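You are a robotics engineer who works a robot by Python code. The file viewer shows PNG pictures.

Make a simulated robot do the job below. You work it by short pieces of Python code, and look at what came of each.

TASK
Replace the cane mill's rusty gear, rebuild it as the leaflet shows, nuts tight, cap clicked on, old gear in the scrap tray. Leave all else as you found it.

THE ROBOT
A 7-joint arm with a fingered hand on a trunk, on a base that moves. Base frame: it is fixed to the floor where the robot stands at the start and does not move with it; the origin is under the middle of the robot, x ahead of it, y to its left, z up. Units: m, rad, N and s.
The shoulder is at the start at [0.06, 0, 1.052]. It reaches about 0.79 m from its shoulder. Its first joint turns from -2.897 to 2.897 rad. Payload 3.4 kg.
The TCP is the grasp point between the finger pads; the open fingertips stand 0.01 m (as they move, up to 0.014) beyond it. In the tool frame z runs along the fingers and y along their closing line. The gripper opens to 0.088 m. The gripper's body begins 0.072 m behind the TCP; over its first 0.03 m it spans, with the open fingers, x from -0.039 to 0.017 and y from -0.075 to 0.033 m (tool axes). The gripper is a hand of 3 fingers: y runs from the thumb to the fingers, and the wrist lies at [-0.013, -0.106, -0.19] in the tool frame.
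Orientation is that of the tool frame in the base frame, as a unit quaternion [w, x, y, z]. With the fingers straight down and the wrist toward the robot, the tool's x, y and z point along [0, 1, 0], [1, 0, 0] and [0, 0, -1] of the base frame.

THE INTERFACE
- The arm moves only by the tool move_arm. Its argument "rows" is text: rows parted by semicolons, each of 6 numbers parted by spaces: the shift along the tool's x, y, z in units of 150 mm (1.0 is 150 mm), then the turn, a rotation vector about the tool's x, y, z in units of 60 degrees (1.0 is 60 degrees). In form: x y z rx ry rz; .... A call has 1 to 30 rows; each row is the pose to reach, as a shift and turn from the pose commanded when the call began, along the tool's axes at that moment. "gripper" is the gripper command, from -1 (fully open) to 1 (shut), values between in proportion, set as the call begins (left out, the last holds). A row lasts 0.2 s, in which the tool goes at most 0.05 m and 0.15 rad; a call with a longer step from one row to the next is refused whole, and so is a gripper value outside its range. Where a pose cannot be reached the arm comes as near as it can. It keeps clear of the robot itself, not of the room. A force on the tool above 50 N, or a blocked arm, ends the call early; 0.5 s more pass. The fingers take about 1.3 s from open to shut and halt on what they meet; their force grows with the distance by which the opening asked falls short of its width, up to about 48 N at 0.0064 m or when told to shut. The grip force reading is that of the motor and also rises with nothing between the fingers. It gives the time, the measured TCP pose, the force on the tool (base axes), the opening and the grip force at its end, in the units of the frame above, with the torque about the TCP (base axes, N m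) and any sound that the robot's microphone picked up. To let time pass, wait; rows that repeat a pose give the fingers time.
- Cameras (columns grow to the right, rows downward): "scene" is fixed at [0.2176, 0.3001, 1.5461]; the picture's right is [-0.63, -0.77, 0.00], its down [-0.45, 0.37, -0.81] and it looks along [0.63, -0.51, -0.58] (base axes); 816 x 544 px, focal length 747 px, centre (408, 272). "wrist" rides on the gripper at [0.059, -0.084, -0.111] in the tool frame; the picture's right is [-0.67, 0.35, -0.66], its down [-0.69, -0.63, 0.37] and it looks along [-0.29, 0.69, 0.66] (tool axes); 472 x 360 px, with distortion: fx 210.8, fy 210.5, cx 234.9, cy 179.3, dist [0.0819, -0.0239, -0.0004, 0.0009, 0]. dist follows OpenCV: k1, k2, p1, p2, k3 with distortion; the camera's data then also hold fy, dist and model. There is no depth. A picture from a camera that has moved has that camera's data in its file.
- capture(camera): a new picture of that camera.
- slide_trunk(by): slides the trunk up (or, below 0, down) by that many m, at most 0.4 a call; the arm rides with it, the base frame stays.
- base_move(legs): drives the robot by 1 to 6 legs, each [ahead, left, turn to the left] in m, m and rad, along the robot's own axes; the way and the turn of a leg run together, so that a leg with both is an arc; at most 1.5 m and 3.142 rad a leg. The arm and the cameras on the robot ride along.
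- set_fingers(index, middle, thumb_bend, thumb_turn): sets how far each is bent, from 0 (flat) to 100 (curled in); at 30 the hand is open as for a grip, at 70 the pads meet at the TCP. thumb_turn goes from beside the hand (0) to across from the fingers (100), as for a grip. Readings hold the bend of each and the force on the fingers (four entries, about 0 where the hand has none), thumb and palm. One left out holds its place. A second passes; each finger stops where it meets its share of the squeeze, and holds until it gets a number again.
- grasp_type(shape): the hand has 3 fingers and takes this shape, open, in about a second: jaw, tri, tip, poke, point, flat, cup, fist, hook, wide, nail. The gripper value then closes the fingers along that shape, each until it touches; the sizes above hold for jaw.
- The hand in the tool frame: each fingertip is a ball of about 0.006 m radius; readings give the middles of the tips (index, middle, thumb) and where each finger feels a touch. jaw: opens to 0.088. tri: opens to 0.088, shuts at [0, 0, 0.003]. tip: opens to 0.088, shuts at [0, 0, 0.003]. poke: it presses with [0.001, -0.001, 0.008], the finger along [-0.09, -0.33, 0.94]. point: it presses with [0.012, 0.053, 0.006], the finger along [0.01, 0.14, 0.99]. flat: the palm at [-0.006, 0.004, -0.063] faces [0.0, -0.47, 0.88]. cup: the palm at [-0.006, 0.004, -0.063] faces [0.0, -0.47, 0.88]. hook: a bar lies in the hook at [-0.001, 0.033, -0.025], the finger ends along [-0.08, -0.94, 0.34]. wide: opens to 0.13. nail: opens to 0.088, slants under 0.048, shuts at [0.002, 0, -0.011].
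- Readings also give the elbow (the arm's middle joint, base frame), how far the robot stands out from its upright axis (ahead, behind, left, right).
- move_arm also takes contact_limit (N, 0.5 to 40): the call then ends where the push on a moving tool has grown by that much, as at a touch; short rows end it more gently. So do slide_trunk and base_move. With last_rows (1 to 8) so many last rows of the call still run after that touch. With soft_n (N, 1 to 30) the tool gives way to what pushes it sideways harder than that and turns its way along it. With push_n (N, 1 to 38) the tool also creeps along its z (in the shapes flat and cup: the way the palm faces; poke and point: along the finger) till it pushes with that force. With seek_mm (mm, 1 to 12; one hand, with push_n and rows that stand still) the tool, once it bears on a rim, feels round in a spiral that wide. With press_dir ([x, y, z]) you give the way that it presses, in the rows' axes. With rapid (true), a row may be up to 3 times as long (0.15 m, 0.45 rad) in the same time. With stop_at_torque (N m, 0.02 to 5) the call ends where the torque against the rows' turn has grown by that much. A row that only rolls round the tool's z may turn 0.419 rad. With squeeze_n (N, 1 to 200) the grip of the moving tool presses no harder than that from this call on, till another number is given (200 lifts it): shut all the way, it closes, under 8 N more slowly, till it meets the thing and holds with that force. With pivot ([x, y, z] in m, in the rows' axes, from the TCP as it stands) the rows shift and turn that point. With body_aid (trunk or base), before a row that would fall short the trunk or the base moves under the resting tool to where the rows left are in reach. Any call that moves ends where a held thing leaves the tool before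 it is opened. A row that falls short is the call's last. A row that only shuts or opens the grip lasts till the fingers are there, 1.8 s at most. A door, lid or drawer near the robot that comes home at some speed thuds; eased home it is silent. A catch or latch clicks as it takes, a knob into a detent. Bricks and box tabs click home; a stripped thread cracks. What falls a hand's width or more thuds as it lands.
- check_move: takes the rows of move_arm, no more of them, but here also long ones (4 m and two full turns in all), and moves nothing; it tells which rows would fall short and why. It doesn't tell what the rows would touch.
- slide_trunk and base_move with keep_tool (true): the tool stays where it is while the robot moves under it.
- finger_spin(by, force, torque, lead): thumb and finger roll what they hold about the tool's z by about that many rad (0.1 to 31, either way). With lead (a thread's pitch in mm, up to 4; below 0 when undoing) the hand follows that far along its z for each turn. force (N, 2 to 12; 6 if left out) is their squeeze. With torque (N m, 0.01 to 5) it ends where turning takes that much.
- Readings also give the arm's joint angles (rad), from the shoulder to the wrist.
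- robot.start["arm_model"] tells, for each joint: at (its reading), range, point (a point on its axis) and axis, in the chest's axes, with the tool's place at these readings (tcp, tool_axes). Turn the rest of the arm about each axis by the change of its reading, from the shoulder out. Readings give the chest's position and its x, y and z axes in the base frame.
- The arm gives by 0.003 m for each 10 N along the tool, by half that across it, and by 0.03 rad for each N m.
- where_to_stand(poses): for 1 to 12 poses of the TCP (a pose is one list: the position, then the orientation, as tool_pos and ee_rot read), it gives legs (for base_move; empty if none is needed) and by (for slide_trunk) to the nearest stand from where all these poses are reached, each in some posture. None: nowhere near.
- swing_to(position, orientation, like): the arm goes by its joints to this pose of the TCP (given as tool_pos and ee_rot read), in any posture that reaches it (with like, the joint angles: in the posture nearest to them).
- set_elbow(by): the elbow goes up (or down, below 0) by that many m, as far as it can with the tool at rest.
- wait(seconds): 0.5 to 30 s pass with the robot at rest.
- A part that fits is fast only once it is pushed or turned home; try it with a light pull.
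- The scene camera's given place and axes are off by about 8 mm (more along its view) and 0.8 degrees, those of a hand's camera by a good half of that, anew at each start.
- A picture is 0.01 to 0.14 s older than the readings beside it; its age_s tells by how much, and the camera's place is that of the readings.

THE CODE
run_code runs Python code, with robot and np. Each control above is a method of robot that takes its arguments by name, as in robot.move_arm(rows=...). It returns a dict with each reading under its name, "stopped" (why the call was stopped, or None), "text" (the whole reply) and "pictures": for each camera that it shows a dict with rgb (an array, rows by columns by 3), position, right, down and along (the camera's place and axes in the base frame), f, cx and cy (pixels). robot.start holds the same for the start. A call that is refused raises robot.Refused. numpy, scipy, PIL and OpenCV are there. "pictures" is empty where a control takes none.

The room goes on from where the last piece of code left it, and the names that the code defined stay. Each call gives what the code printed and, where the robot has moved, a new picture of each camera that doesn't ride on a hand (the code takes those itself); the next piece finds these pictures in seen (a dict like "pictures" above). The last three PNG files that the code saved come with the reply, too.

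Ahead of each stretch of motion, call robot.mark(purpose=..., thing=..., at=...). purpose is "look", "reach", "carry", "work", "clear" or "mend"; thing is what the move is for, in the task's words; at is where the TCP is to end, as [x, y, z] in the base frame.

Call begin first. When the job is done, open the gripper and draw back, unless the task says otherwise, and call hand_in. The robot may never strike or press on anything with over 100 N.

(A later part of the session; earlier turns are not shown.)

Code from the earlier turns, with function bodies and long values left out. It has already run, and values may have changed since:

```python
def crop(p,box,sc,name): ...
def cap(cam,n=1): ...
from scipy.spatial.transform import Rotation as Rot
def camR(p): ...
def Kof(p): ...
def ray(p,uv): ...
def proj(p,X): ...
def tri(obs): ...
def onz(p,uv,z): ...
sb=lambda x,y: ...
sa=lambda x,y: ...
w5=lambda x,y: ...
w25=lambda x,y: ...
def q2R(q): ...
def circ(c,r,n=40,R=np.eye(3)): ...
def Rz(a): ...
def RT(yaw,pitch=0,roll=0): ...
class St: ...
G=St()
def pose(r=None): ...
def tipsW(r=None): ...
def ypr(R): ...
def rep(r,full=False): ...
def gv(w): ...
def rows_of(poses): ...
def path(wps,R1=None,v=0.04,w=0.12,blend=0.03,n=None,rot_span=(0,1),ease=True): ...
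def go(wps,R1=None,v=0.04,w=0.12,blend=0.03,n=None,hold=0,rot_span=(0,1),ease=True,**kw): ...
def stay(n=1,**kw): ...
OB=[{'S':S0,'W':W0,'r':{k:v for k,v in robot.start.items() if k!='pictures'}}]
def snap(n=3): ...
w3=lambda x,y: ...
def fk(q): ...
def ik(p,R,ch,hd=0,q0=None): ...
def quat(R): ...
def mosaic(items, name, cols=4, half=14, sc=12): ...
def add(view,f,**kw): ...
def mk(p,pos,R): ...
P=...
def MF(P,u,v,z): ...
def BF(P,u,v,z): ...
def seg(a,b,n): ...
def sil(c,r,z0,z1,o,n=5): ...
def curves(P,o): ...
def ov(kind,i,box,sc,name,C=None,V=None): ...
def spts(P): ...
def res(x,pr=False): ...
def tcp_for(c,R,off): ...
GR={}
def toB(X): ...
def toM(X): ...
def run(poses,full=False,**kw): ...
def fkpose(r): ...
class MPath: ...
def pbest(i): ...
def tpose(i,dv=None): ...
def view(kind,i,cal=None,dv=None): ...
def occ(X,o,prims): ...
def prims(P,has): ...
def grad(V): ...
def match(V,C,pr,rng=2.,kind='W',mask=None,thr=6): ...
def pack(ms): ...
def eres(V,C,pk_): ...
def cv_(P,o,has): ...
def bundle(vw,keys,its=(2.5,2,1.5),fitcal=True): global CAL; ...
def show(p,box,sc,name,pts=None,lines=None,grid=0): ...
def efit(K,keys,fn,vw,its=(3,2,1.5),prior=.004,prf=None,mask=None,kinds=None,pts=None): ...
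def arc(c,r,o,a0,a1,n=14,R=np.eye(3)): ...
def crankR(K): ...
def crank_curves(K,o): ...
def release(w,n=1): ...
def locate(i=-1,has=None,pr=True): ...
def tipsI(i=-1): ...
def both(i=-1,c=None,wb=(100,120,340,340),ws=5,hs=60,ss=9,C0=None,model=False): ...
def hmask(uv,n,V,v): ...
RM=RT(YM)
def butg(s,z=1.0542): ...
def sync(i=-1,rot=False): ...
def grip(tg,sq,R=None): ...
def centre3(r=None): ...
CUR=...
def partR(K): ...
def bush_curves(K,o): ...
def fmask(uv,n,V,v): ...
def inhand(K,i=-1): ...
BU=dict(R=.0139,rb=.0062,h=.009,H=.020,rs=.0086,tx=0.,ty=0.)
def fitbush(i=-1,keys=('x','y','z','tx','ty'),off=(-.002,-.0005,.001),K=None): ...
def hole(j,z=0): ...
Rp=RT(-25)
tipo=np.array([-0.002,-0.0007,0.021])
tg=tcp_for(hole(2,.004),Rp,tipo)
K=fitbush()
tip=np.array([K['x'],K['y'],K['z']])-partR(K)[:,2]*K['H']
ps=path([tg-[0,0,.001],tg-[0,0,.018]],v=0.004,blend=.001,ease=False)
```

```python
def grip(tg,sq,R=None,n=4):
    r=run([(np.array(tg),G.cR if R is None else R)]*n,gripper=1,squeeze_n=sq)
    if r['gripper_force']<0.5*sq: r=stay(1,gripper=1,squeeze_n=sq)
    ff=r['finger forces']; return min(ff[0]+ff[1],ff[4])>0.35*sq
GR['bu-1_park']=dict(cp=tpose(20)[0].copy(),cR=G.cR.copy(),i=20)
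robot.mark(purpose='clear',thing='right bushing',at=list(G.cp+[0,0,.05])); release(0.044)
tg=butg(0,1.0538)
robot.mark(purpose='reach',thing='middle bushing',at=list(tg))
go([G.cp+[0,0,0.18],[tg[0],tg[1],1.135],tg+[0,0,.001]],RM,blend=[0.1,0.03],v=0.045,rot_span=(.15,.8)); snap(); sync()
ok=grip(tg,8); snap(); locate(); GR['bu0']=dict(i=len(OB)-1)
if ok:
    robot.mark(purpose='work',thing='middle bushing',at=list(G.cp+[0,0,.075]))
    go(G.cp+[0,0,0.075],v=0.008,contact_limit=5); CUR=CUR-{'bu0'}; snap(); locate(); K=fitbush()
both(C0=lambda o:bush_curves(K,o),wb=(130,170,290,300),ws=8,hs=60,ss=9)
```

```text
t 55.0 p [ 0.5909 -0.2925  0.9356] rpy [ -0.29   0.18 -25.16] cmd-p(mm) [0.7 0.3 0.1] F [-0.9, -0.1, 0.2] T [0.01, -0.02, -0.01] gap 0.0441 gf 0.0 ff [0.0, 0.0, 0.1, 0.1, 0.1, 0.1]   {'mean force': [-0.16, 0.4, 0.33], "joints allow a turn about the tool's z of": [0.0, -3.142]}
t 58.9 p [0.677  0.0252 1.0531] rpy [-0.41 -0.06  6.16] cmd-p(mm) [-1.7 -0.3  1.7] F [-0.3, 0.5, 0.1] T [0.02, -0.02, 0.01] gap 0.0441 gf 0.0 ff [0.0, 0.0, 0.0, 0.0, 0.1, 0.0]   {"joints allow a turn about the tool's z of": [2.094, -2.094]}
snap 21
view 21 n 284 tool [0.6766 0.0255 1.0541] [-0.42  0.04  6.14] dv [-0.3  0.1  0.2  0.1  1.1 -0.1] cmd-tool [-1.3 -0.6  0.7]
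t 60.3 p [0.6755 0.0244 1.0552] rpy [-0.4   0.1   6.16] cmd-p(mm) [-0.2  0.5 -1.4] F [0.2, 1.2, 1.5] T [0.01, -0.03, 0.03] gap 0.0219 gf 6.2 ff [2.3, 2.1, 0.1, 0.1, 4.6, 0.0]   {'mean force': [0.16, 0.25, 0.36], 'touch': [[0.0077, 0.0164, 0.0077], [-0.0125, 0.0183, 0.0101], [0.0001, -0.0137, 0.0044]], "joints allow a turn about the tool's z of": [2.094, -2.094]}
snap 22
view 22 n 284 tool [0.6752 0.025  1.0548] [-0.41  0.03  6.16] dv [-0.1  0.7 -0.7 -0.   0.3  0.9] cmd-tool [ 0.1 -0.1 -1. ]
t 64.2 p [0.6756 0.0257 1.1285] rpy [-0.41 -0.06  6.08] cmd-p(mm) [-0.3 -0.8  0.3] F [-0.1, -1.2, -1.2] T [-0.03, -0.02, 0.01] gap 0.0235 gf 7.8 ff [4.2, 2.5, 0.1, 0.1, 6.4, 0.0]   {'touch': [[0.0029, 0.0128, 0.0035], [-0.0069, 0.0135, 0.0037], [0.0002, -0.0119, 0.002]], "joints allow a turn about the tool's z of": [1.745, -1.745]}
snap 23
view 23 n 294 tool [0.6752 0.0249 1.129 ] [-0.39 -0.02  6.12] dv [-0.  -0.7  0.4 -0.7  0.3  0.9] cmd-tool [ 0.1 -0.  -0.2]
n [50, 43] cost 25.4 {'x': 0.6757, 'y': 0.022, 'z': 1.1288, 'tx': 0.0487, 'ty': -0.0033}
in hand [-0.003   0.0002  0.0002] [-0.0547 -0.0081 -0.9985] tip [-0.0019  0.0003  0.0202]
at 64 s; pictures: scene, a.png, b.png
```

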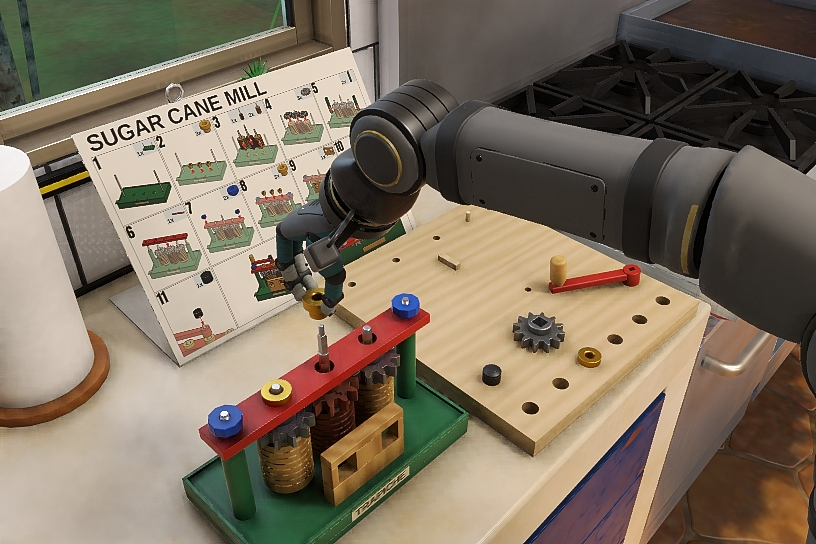

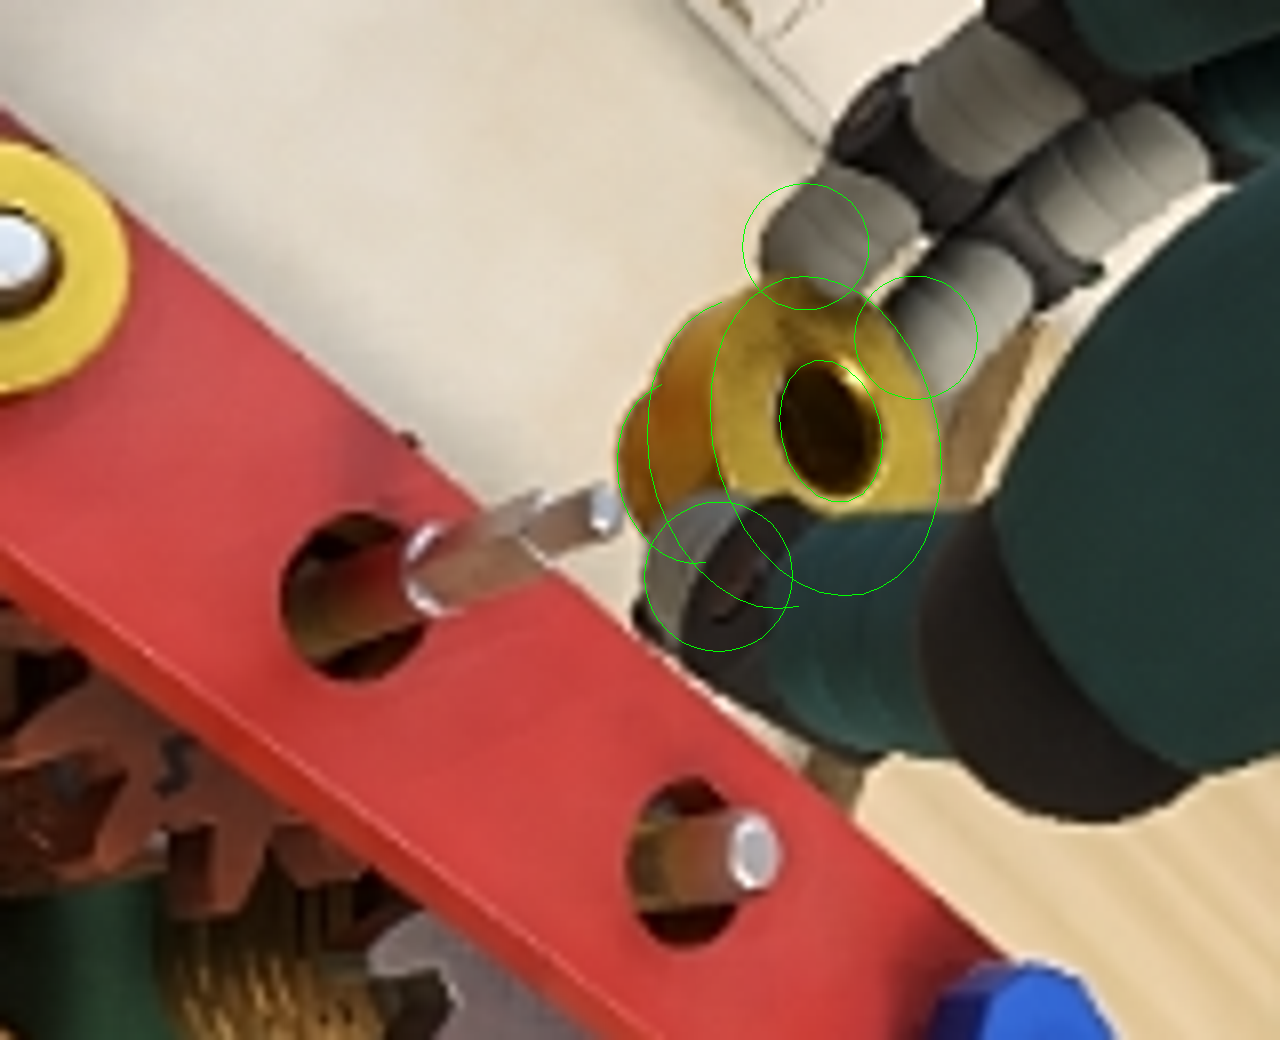

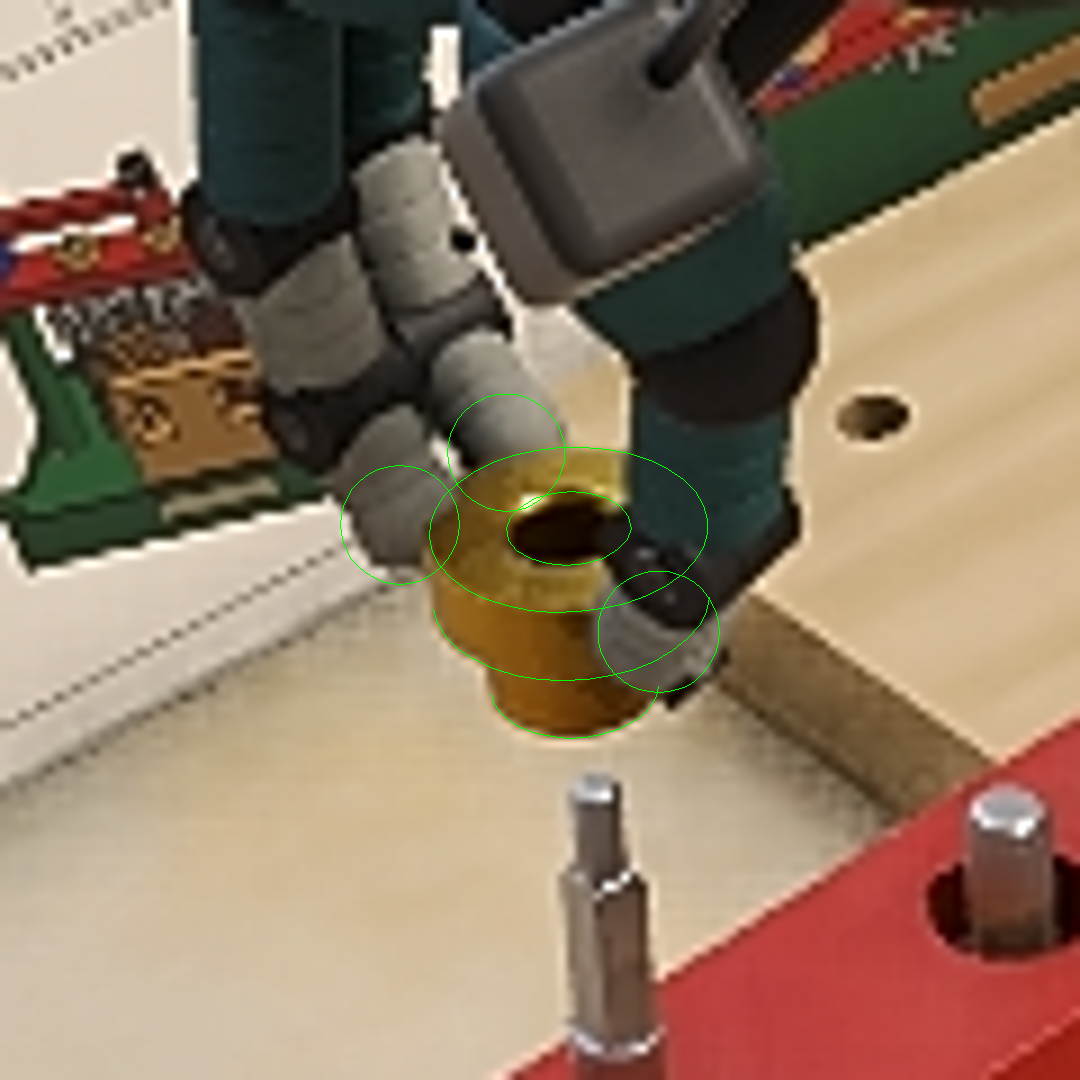

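```python
def park_bush(j,name,key,K,yaw,via):
    a,b=inhand(K); tipo=a-b*K['H']; Rp=RT(yaw); tg=tcp_for(hole(j,.004),Rp,tipo)
    robot.mark(purpose='carry',thing=name,at=list(tg-[0,0,.015]))
    go(via+[tg+[0,0,0.09],tg],Rp,blend=[0.03]*len(via)+[0.06],v=0.04,rot_span=(.1,.85)); snap(); sync()
    go([tg-[0,0,.001],tg-[0,0,.018]],v=0.004,blend=.001,ease=False,contact_limit=2.5); snap(); p,R=locate()
    GR[key+'_park']=dict(cp=p.copy(),cR=G.cR.copy(),i=len(OB)-1)
    return p[2]<P['bz']+0.0135
def take_bush(s,name,key,via,lift):
    global CUR
    tg=butg(s,1.0538); robot.mark(purpose='reach',thing=name,at=list(tg))
    go(via+[tg+[0,0,.001]],RM,blend=[0.1]+[0.04]*(len(via)-1),v=0.045,rot_span=(.15,.8)); snap(); sync()
    ok=grip(tg,8); snap(); locate(); GR[key]=dict(i=len(OB)-1)
    if not ok: return None
    robot.mark(purpose='work',thing=name,at=list(G.cp+[0,0,lift]))
    go(G.cp+[0,0,lift],v=0.008,contact_limit=5); CUR=CUR-{key}; snap(); locate(); return fitbush()
if park_bush(1,'middle bushing','bu0',K,-15,[[0.63,-0.08,1.125]]):
    robot.mark(purpose='clear',thing='middle bushing',at=list(G.cp+[0,0,.05])); release(0.044)
    t=butg(1)
    K=take_bush(1,'left bushing','bu1',[G.cp+[0,0,.19],[0.645,0.03,1.135],[t[0],t[1],1.115]],0.034)
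    both(C0=lambda o:bush_curves(K,o),wb=(130,170,290,300),ws=8,hs=60,ss=9)
else: both()
```

```text
t 67.3 p [ 0.5853 -0.2373  0.9496] rpy [  0.     0.   -15.11] cmd-p(mm) [ 0.7  1.2 -0.6] F [0.0, -0.6, -0.1] T [-0.02, 0.04, -0.05] gap 0.0235 gf 7.9 ff [4.1, 2.6, 0.0, 0.0, 6.2, 0.0]   {'touch': [[0.0039, 0.0129, 0.0026], [-0.0072, 0.0151, 0.0024], [0.0009, -0.0121, 0.0019]], "joints allow a turn about the tool's z of": [0.0, -3.316]}
snap 24
view 24 n 189 tool [ 0.5853 -0.2359  0.9495] [  0.01   0.17 -15.12] dv [ 0.1  0.9 -0.5 -0.6  1.9  0.5] cmd-tool [ 0.7 -0.1 -0.5]
t 69.0 p [ 0.5848 -0.2368  0.9344] rpy [  0.     0.   -15.11] cmd-p(mm) [1.2 0.7 0. ] F [-1.0, 1.5, 1.1] T [0.04, 0.01, 0.01] gap 0.0242 gf 8.2 ff [4.4, 2.4, 0.1, 0.0, 7.6, 0.0] STOP stopped in row 5: the force on the tool changed by as much as was asked; the commanded pose now lies on the row's line, as far along as the tool got {'touch': [[0.0038, 0.0136, 0.0031], [-0.0077, 0.0136, 0.0023], [0.0009, -0.0134, 0.003]], "joints allow a turn about the tool's z of": [0.0, -3.316], 'stopped in row 5': "the force on the tool changed by as much as was asked; the commanded pose now lies on the row's line, as far along as the tool got"}
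snap 25
view 25 n 165 tool [ 0.5857 -0.2361  0.9352] [ -0.02   0.12 -15.12] dv [ 0.4  0.8 -0.1 -0.2  1.5  0.2] cmd-tool [ 0.3  0.1 -0.8]
t 71.5 p [ 0.5853 -0.2372  0.9344] rpy [  0.     0.   -15.11] cmd-p(mm) [0.7 1.1 0. ] F [-0.4, 0.7, 1.7] T [0.01, -0.02, 0.01] gap 0.0448 gf 0.0 ff [1.7, 0.4, 0.0, 0.1, 0.6, 0.0]   {'mean force': [0.0, 0.28, 1.4], 'touch': [[0.0079, 0.0301, 0.0092], [-0.006, 0.0277, 0.01], [0.0032, -0.0329, 0.0103]], "joints allow a turn about the tool's z of": [0.0, -3.316]}
t 75.3 p [0.6691 0.0802 1.0557] rpy [-0.09 -0.24  6.32] cmd-p(mm) [-0.   1.3 -0.9] F [-1.1, -0.2, -0.5] T [-0.01, 0.02, 0.0] gap 0.044 gf 0.1 ff [0.0, 0.1, 0.0, 0.0, 0.0, 0.0]   {"joints allow a turn about the tool's z of": [1.92, -2.094]}
snap 26
view 26 n 224 tool [0.6694 0.0796 1.0551] [-0.15 -0.15  6.27] dv [-0.3 -0.4 -0.1 -0.6  0.4  0.4] cmd-tool [-0.3  1.9 -0.3]
t 76.7 p [0.6691 0.0836 1.0537] rpy [-0.18 -0.31  6.32] cmd-p(mm) [-0.  -2.1  0.1] F [1.7, 1.0, 1.0] T [-0.01, -0.05, 0.03] gap 0.0244 gf 7.9 ff [1.3, 2.3, 0.0, 0.0, 1.8, 0.0]   {'mean force': [0.8, 0.01, 0.65], 'touch': [[0.0062, 0.0153, 0.008], [-0.0132, 0.017, 0.0093], [-0.0008, -0.0158, 0.0053]], "joints allow a turn about the tool's z of": [1.92, -2.269]}
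snap 27
view 27 n 227 tool [0.6692 0.0826 1.0541] [-0.13 -0.26  6.28] dv [-0.6 -0.2  0.4 -0.2  0.9  0.2] cmd-tool [-0.1 -1.2 -0.3]
Traceback (most recent call last):
  File "code21", line 19, in both
    V=view(kind,i); C=cv_(P,V['position'],HAS.get(i,CUR)) if model else {}; C.update({'t%d'%j:circ(t,.006,R=camR(V)) for j,t in enumerate(T)}); C.update((C0(V['position']) if callable(C0) else C0) or {})
                                                                                                                                                          ~~^^^^^^^^^^^^^^^
  File "code31", line 21, in <lambda>
    both(C0=lambda o:bush_curves(K,o),wb=(130,170,290,300),ws=8,hs=60,ss=9)
                     ~~~~~~~~~~~^^^^^
  File "code27", line 4, in bush_curves
    R=partR(K); c=np.array([K['x'],K['y'],K['z']]); ax=R[:,2]; C={}
  File "code27", line 2, in partR
    def partR(K): return Rot.from_rotvec([K['tx'],K['ty'],0]).as_matrix()
                                          ~^^^^^^
TypeError: 'NoneType' object is not subscriptable
at 77 s; pictures: scene
```

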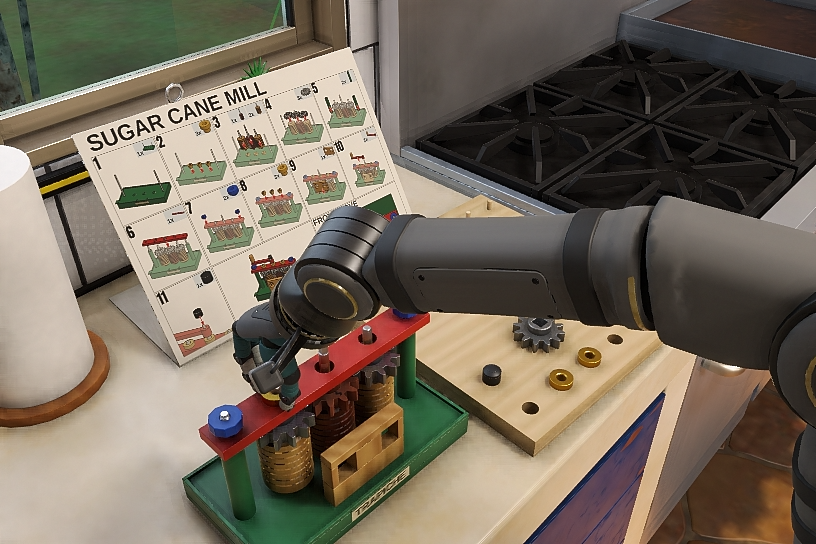

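```python
r=stay(1,gripper=1,squeeze_n=8); ff=r['finger forces']
if min(ff[0]+ff[1],ff[4])>3:
    robot.mark(purpose='work',thing='left bushing',at=list(G.cp+[0,0,.034]))
    go(G.cp+[0,0,.034],v=0.008,contact_limit=5); CUR=CUR-{'bu1'}; snap(); locate(); K=fitbush()
    both(C0=lambda o:bush_curves(K,o),wb=(130,170,290,300),ws=8,hs=60,ss=9)
else: snap(); both()
```

```text
t 77.1 p [0.6688 0.0837 1.0541] rpy [-0.18 -0.31  6.32] cmd-p(mm) [ 0.3 -2.2 -0.3] F [0.6, 0.8, 2.5] T [-0.02, -0.08, 0.08] gap 0.0247 gf 7.9 ff [3.0, 4.5, 0.0, 0.0, 6.4, 0.1]   {'mean force': [0.68, 0.38, 1.53], 'touch': [[0.0026, 0.0119, 0.0026], [-0.0131, 0.0184, 0.0097], [-0.0008, -0.0125, 0.003]], "joints allow a turn about the tool's z of": [1.92, -2.269]}
t 79.3 p [0.6703 0.0832 1.088 ] rpy [-0.09 -0.24  6.32] cmd-p(mm) [-1.2 -1.7 -0.2] F [-0.2, 0.1, -0.6] T [-0.03, -0.03, -0.02] gap 0.0231 gf 7.6 ff [3.2, 3.0, 0.0, 0.0, 6.2, 0.0]   {'touch': [[0.0024, 0.0119, 0.0035], [-0.0091, 0.013, 0.0026], [-0.0012, -0.0131, 0.002]], "joints allow a turn about the tool's z of": [1.745, -2.094]}
snap 28
view 28 n 240 tool [0.6699 0.0826 1.0874] [-0.14 -0.2   6.27] dv [-0.6 -0.5 -0.2 -0.8 -0.1  0.1] cmd-tool [-0.8 -1.1  0.4]
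n [21, 45] cost 22.0 {'x': 0.6702, 'y': 0.0783, 'z': 1.0873, 'tx': -0.0028, 'ty': 0.0533}
in hand [-0.0043 -0.0002  0.0001] [-0.0055  0.0568 -0.9984] tip [-0.0042 -0.0014  0.0201]
at 79 s; pictures: scene, a.png, b.png
```

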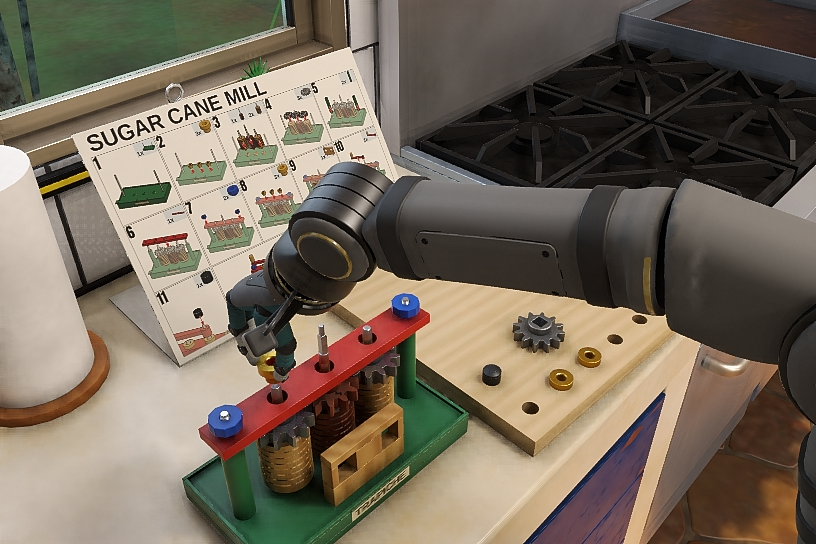

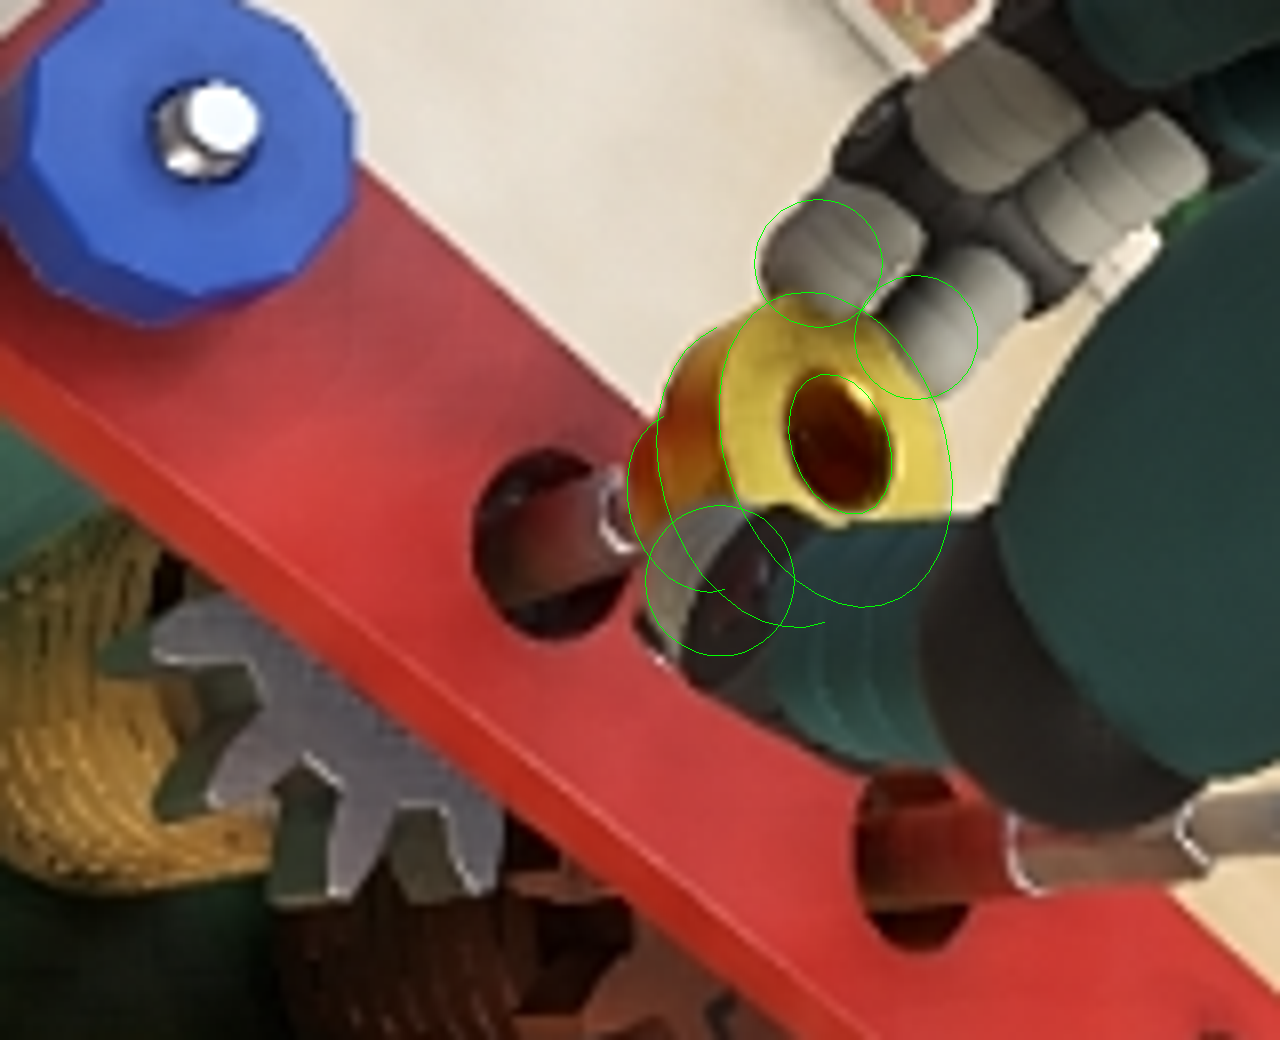

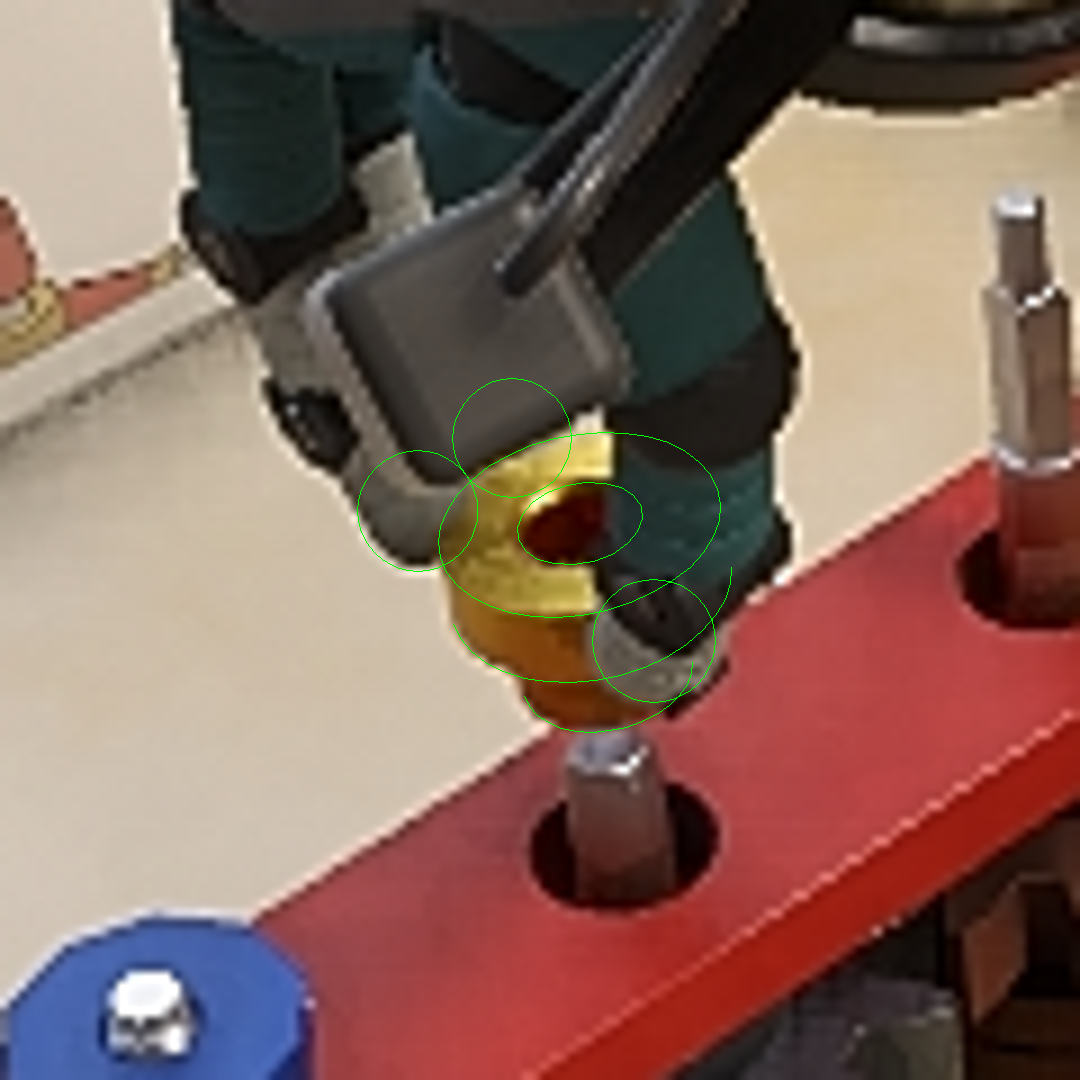

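```python
ok=park_bush(0,'left bushing','bu1',K,-8,[G.cp+[-0.03,0,0.038],[0.60,-0.06,1.115]]); print(ok)
both(wb=(130,170,290,300),ws=8,hs=60,ss=9)
```

```text
t 82.4 p [ 0.5836 -0.1781  0.9491] rpy [-0.1   0.24 -7.95] cmd-p(mm) [-0.2 -0.2 -0.3] F [0.5, 0.1, -0.3] T [0.03, -0.01, -0.01] gap 0.0222 gf 8.5 ff [3.2, 2.9, 0.1, 0.0, 5.9, 0.0]   {'touch': [[0.0027, 0.0118, 0.0033], [-0.0085, 0.0132, 0.0034], [0.0009, -0.0137, 0.0015]], "joints allow a turn about the tool's z of": [0.0, 0.0]}
snap 29
view 29 n 222 tool [ 0.5837 -0.177   0.9491] [-0.25  0.25 -7.88] dv [-0.4  1.1 -0.1 -1.2  0.7  1. ] cmd-tool [-0.3 -1.3 -0.3]
t 84.1 p [ 0.5819 -0.1788  0.9357] rpy [-0.17  0.15 -7.95] cmd-p(mm) [1.5 0.5 0. ] F [-1.0, 0.4, 0.9] T [0.01, -0.01, 0.02] gap 0.0222 gf 7.8 ff [3.7, 2.5, 0.0, 0.0, 6.7, 0.0] STOP stopped in row 5: the force on the tool changed by as much as was asked; the commanded pose now lies on the row's line, as far along as the tool got {'touch': [[0.0043, 0.0119, 0.0037], [-0.0087, 0.013, 0.003], [0.0004, -0.0129, 0.0008]], "joints allow a turn about the tool's z of": [0.0, 0.0], 'stopped in row 5': "the force on the tool changed by as much as was asked; the commanded pose now lies on the row's line, as far along as the tool got"}
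snap 30
view 30 n 211 tool [ 0.5828 -0.1783  0.9356] [-0.2   0.17 -7.9 ] dv [ 0.1  0.8 -0.4 -0.5  0.2  1.2] cmd-tool [0.6 0.  0.1]
True
at 84 s; pictures: scene, a.png, b.png
```

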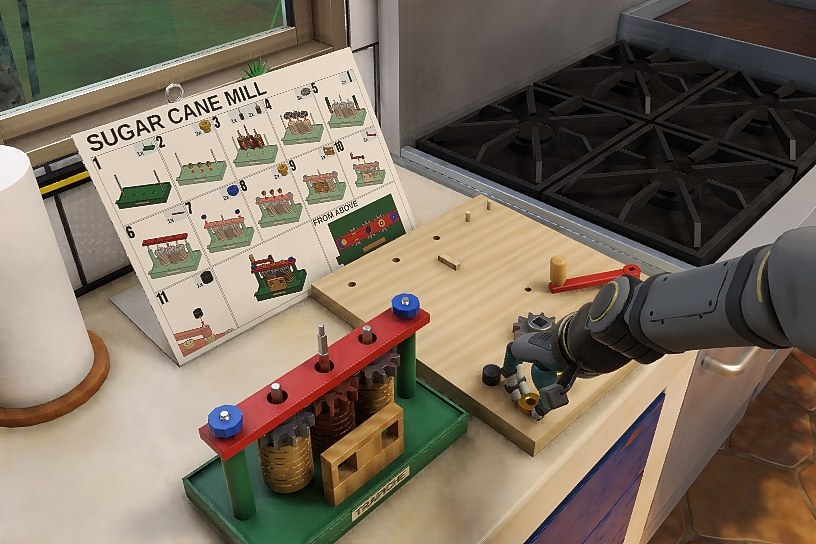

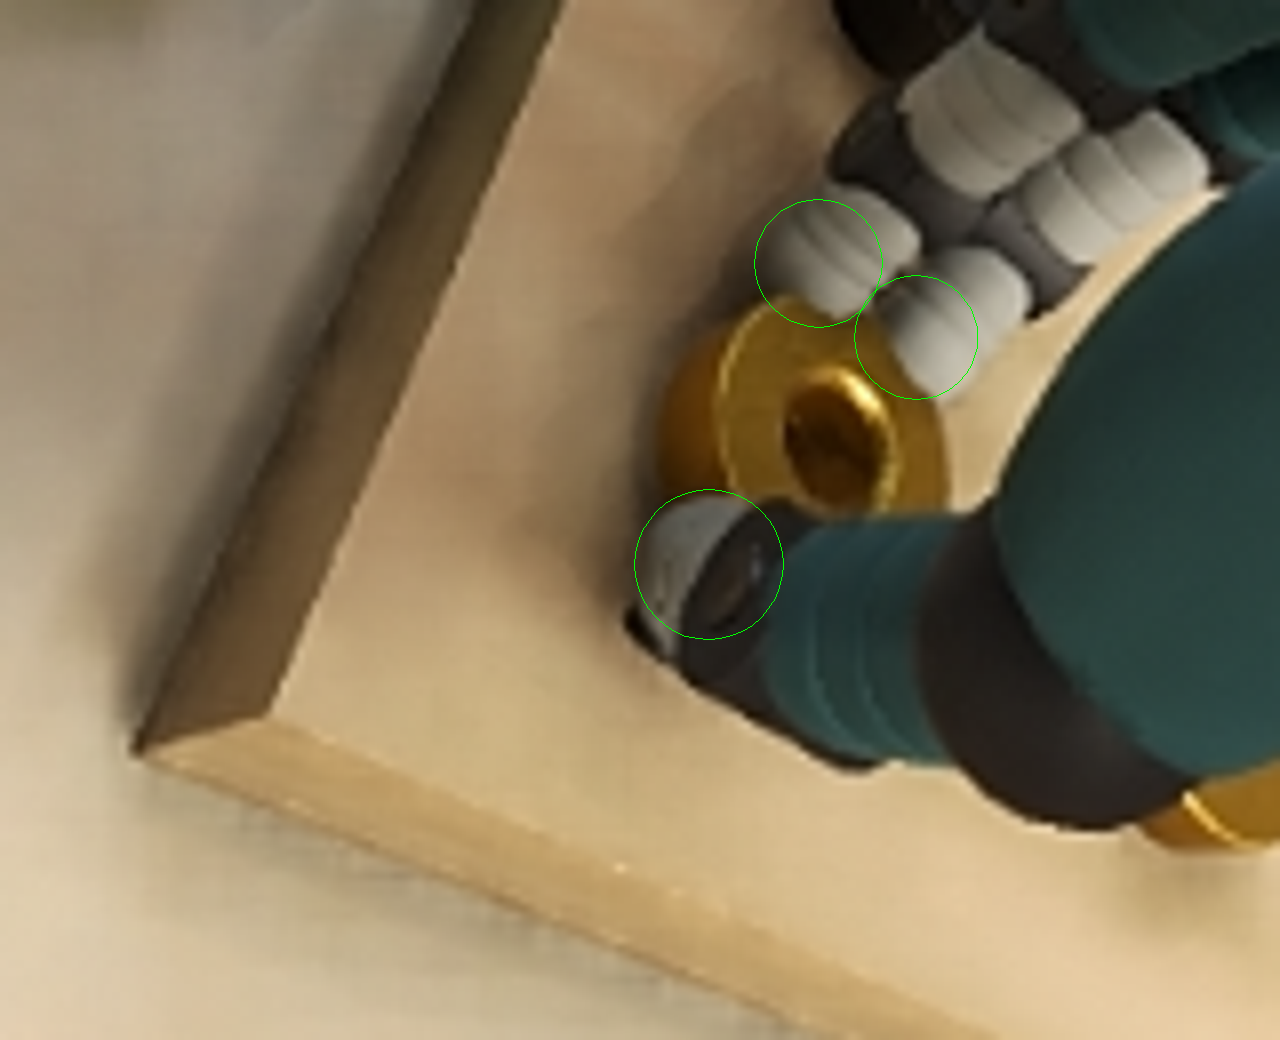

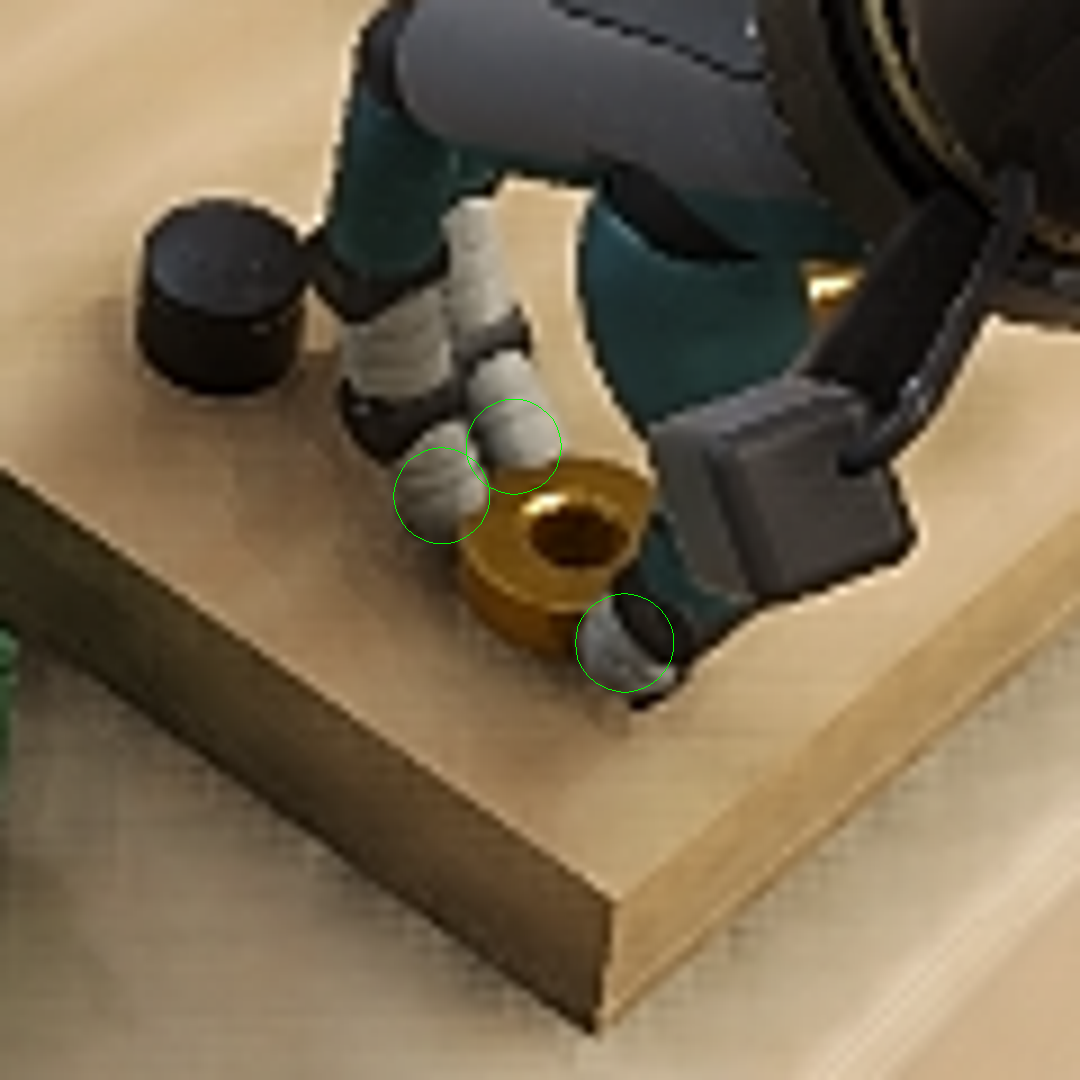

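```python
robot.mark(purpose='clear',thing='left bushing',at=list(G.cp+[0,0,.05])); release(0.044)
tg=tcp_for(MF(P,0,-P['ps'],1.0575),RM,[0,-0.0003,0]); print(tg)
robot.mark(purpose='reach',thing='right nut',at=list(tg))
go([G.cp+[0,0,.17],tg+[0,0,.035]],RM,blend=0.09,v=0.045,rot_span=(.1,.9))
rep(robot.grasp_type(shape='tip'),True); snap(); sync()
go(tg,v=0.015,gripper=gv(0.044),hold=1,full=True); snap(); locate()
both(model=True)
```

```text
t 85.9 p [ 0.5823 -0.179   0.9358] rpy [-0.17  0.15 -7.95] cmd-p(mm) [ 1.1  0.7 -0.1] F [0.5, -0.6, 1.4] T [0.01, -0.03, 0.01] gap 0.0417 gf 0.0 ff [1.2, 0.1, 0.2, 0.1, 0.1, 0.0]   {'mean force': [-0.17, 0.06, 0.8], 'touch': [[0.0085, 0.0311, 0.0094], None, None], "joints allow a turn about the tool's z of": [0.0, 0.0]}
[ 0.6873 -0.0883  1.0575]
t 88.2 p [ 0.6872 -0.0884  1.0914] rpy [0.01 0.16 5.91] cmd-p(mm) [0.1 0.1 1.1] F [-0.9, -1.0, -0.1] T [0.03, 0.0, -0.03] gap 0.0438 gf 0.0 ff [0.1, 0.1, 0.0, 0.0, 0.0, 0.0]   {"joints allow a turn about the tool's z of": [2.094, -1.745]}
time_s: 89.1
tool_pos: [0.687, -0.0886, 1.0913]
ee_rot: [-0.001, 0.67, 0.743, -0.001]
force: [-0.4, 0.3, -0.2]
ft_torque: [0.0, 0.0, 0.01]
finger_gap: 0.0792
gripper_force: 0.1
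shape: tip
bend: [32.0, 91.0, 34.0, 97.0]
finger forces: [0.0, 0.1, 0.1, 0.1, 0.0, 0.0]
fingertips: [[0.0007, 0.0453, 0.003], [-0.0071, -0.0015, -0.0369], [0.0004, -0.0493, 0.0021]]
joint angles: [-0.124, 0.079, -0.253, 1.695, 0.229, 0.75, -0.346]
elbow: [0.275, -0.0738, 1.3119]
trunk travel left (down, up): [-0.527, 0.063]
robot x, y, heading: [0.162, -0.0678, -0.002]
stands out: [0.58, 0.274, 0.268, 0.268]
chest position: [0.1611, -0.0678, 1.053]
chest axes: [[1.0, -0.0015, 0.0003], [0.0015, 1.0, -0.0005], [-0.0003, 0.0005, 1.0]]
snap 31
view 31 n 182 tool [ 0.6865 -0.0879  1.0918] [-0.04  0.15  5.94] dv [-0.2  0.4  0.3 -0.9  0.2  1.2] cmd-tool [ 0.8 -0.3  0.7]
time_s: 90.8
tool_pos: [0.6892, -0.0896, 1.0582]
ee_rot: [-0.001, 0.67, 0.743, -0.001]
force: [-0.8, -0.2, 0.1]
ft_torque: [-0.01, -0.03, -0.03]
finger_gap: 0.0436
gripper_force: 0.1
shape: tip
bend: [51.0, 93.0, 48.0, 100.0]
finger forces: [0.1, 0.0, 0.1, 0.0, 0.1, 0.0]
fingertips: [[0.0009, 0.0258, 0.0036], [-0.0078, -0.0033, -0.0401], [0.0004, -0.0304, 0.0034]]
joint angles: [-0.115, 0.103, -0.248, 1.777, 0.267, 0.651, -0.389]
elbow: [0.2821, -0.072, 1.3092]
joints allow a turn about the tool's z of: [2.269, -1.745]
trunk travel left (down, up): [-0.527, 0.063]
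robot x, y, heading: [0.162, -0.0678, -0.002]
stands out: [0.571, 0.274, 0.268, 0.268]
chest position: [0.1611, -0.0678, 1.053]
chest axes: [[1.0, -0.0015, 0.0003], [0.0015, 1.0, -0.0005], [-0.0003, 0.0005, 1.0]]
snap 32
view 32 n 156 tool [ 0.6877 -0.0883  1.0583] [-0.04  0.16  5.97] dv [-0.7  0.4  0.1 -1.   0.6  1.2] cmd-tool [-0.3 -0.  -0.8]
at 91 s; pictures: scene, a.png, b.png
```

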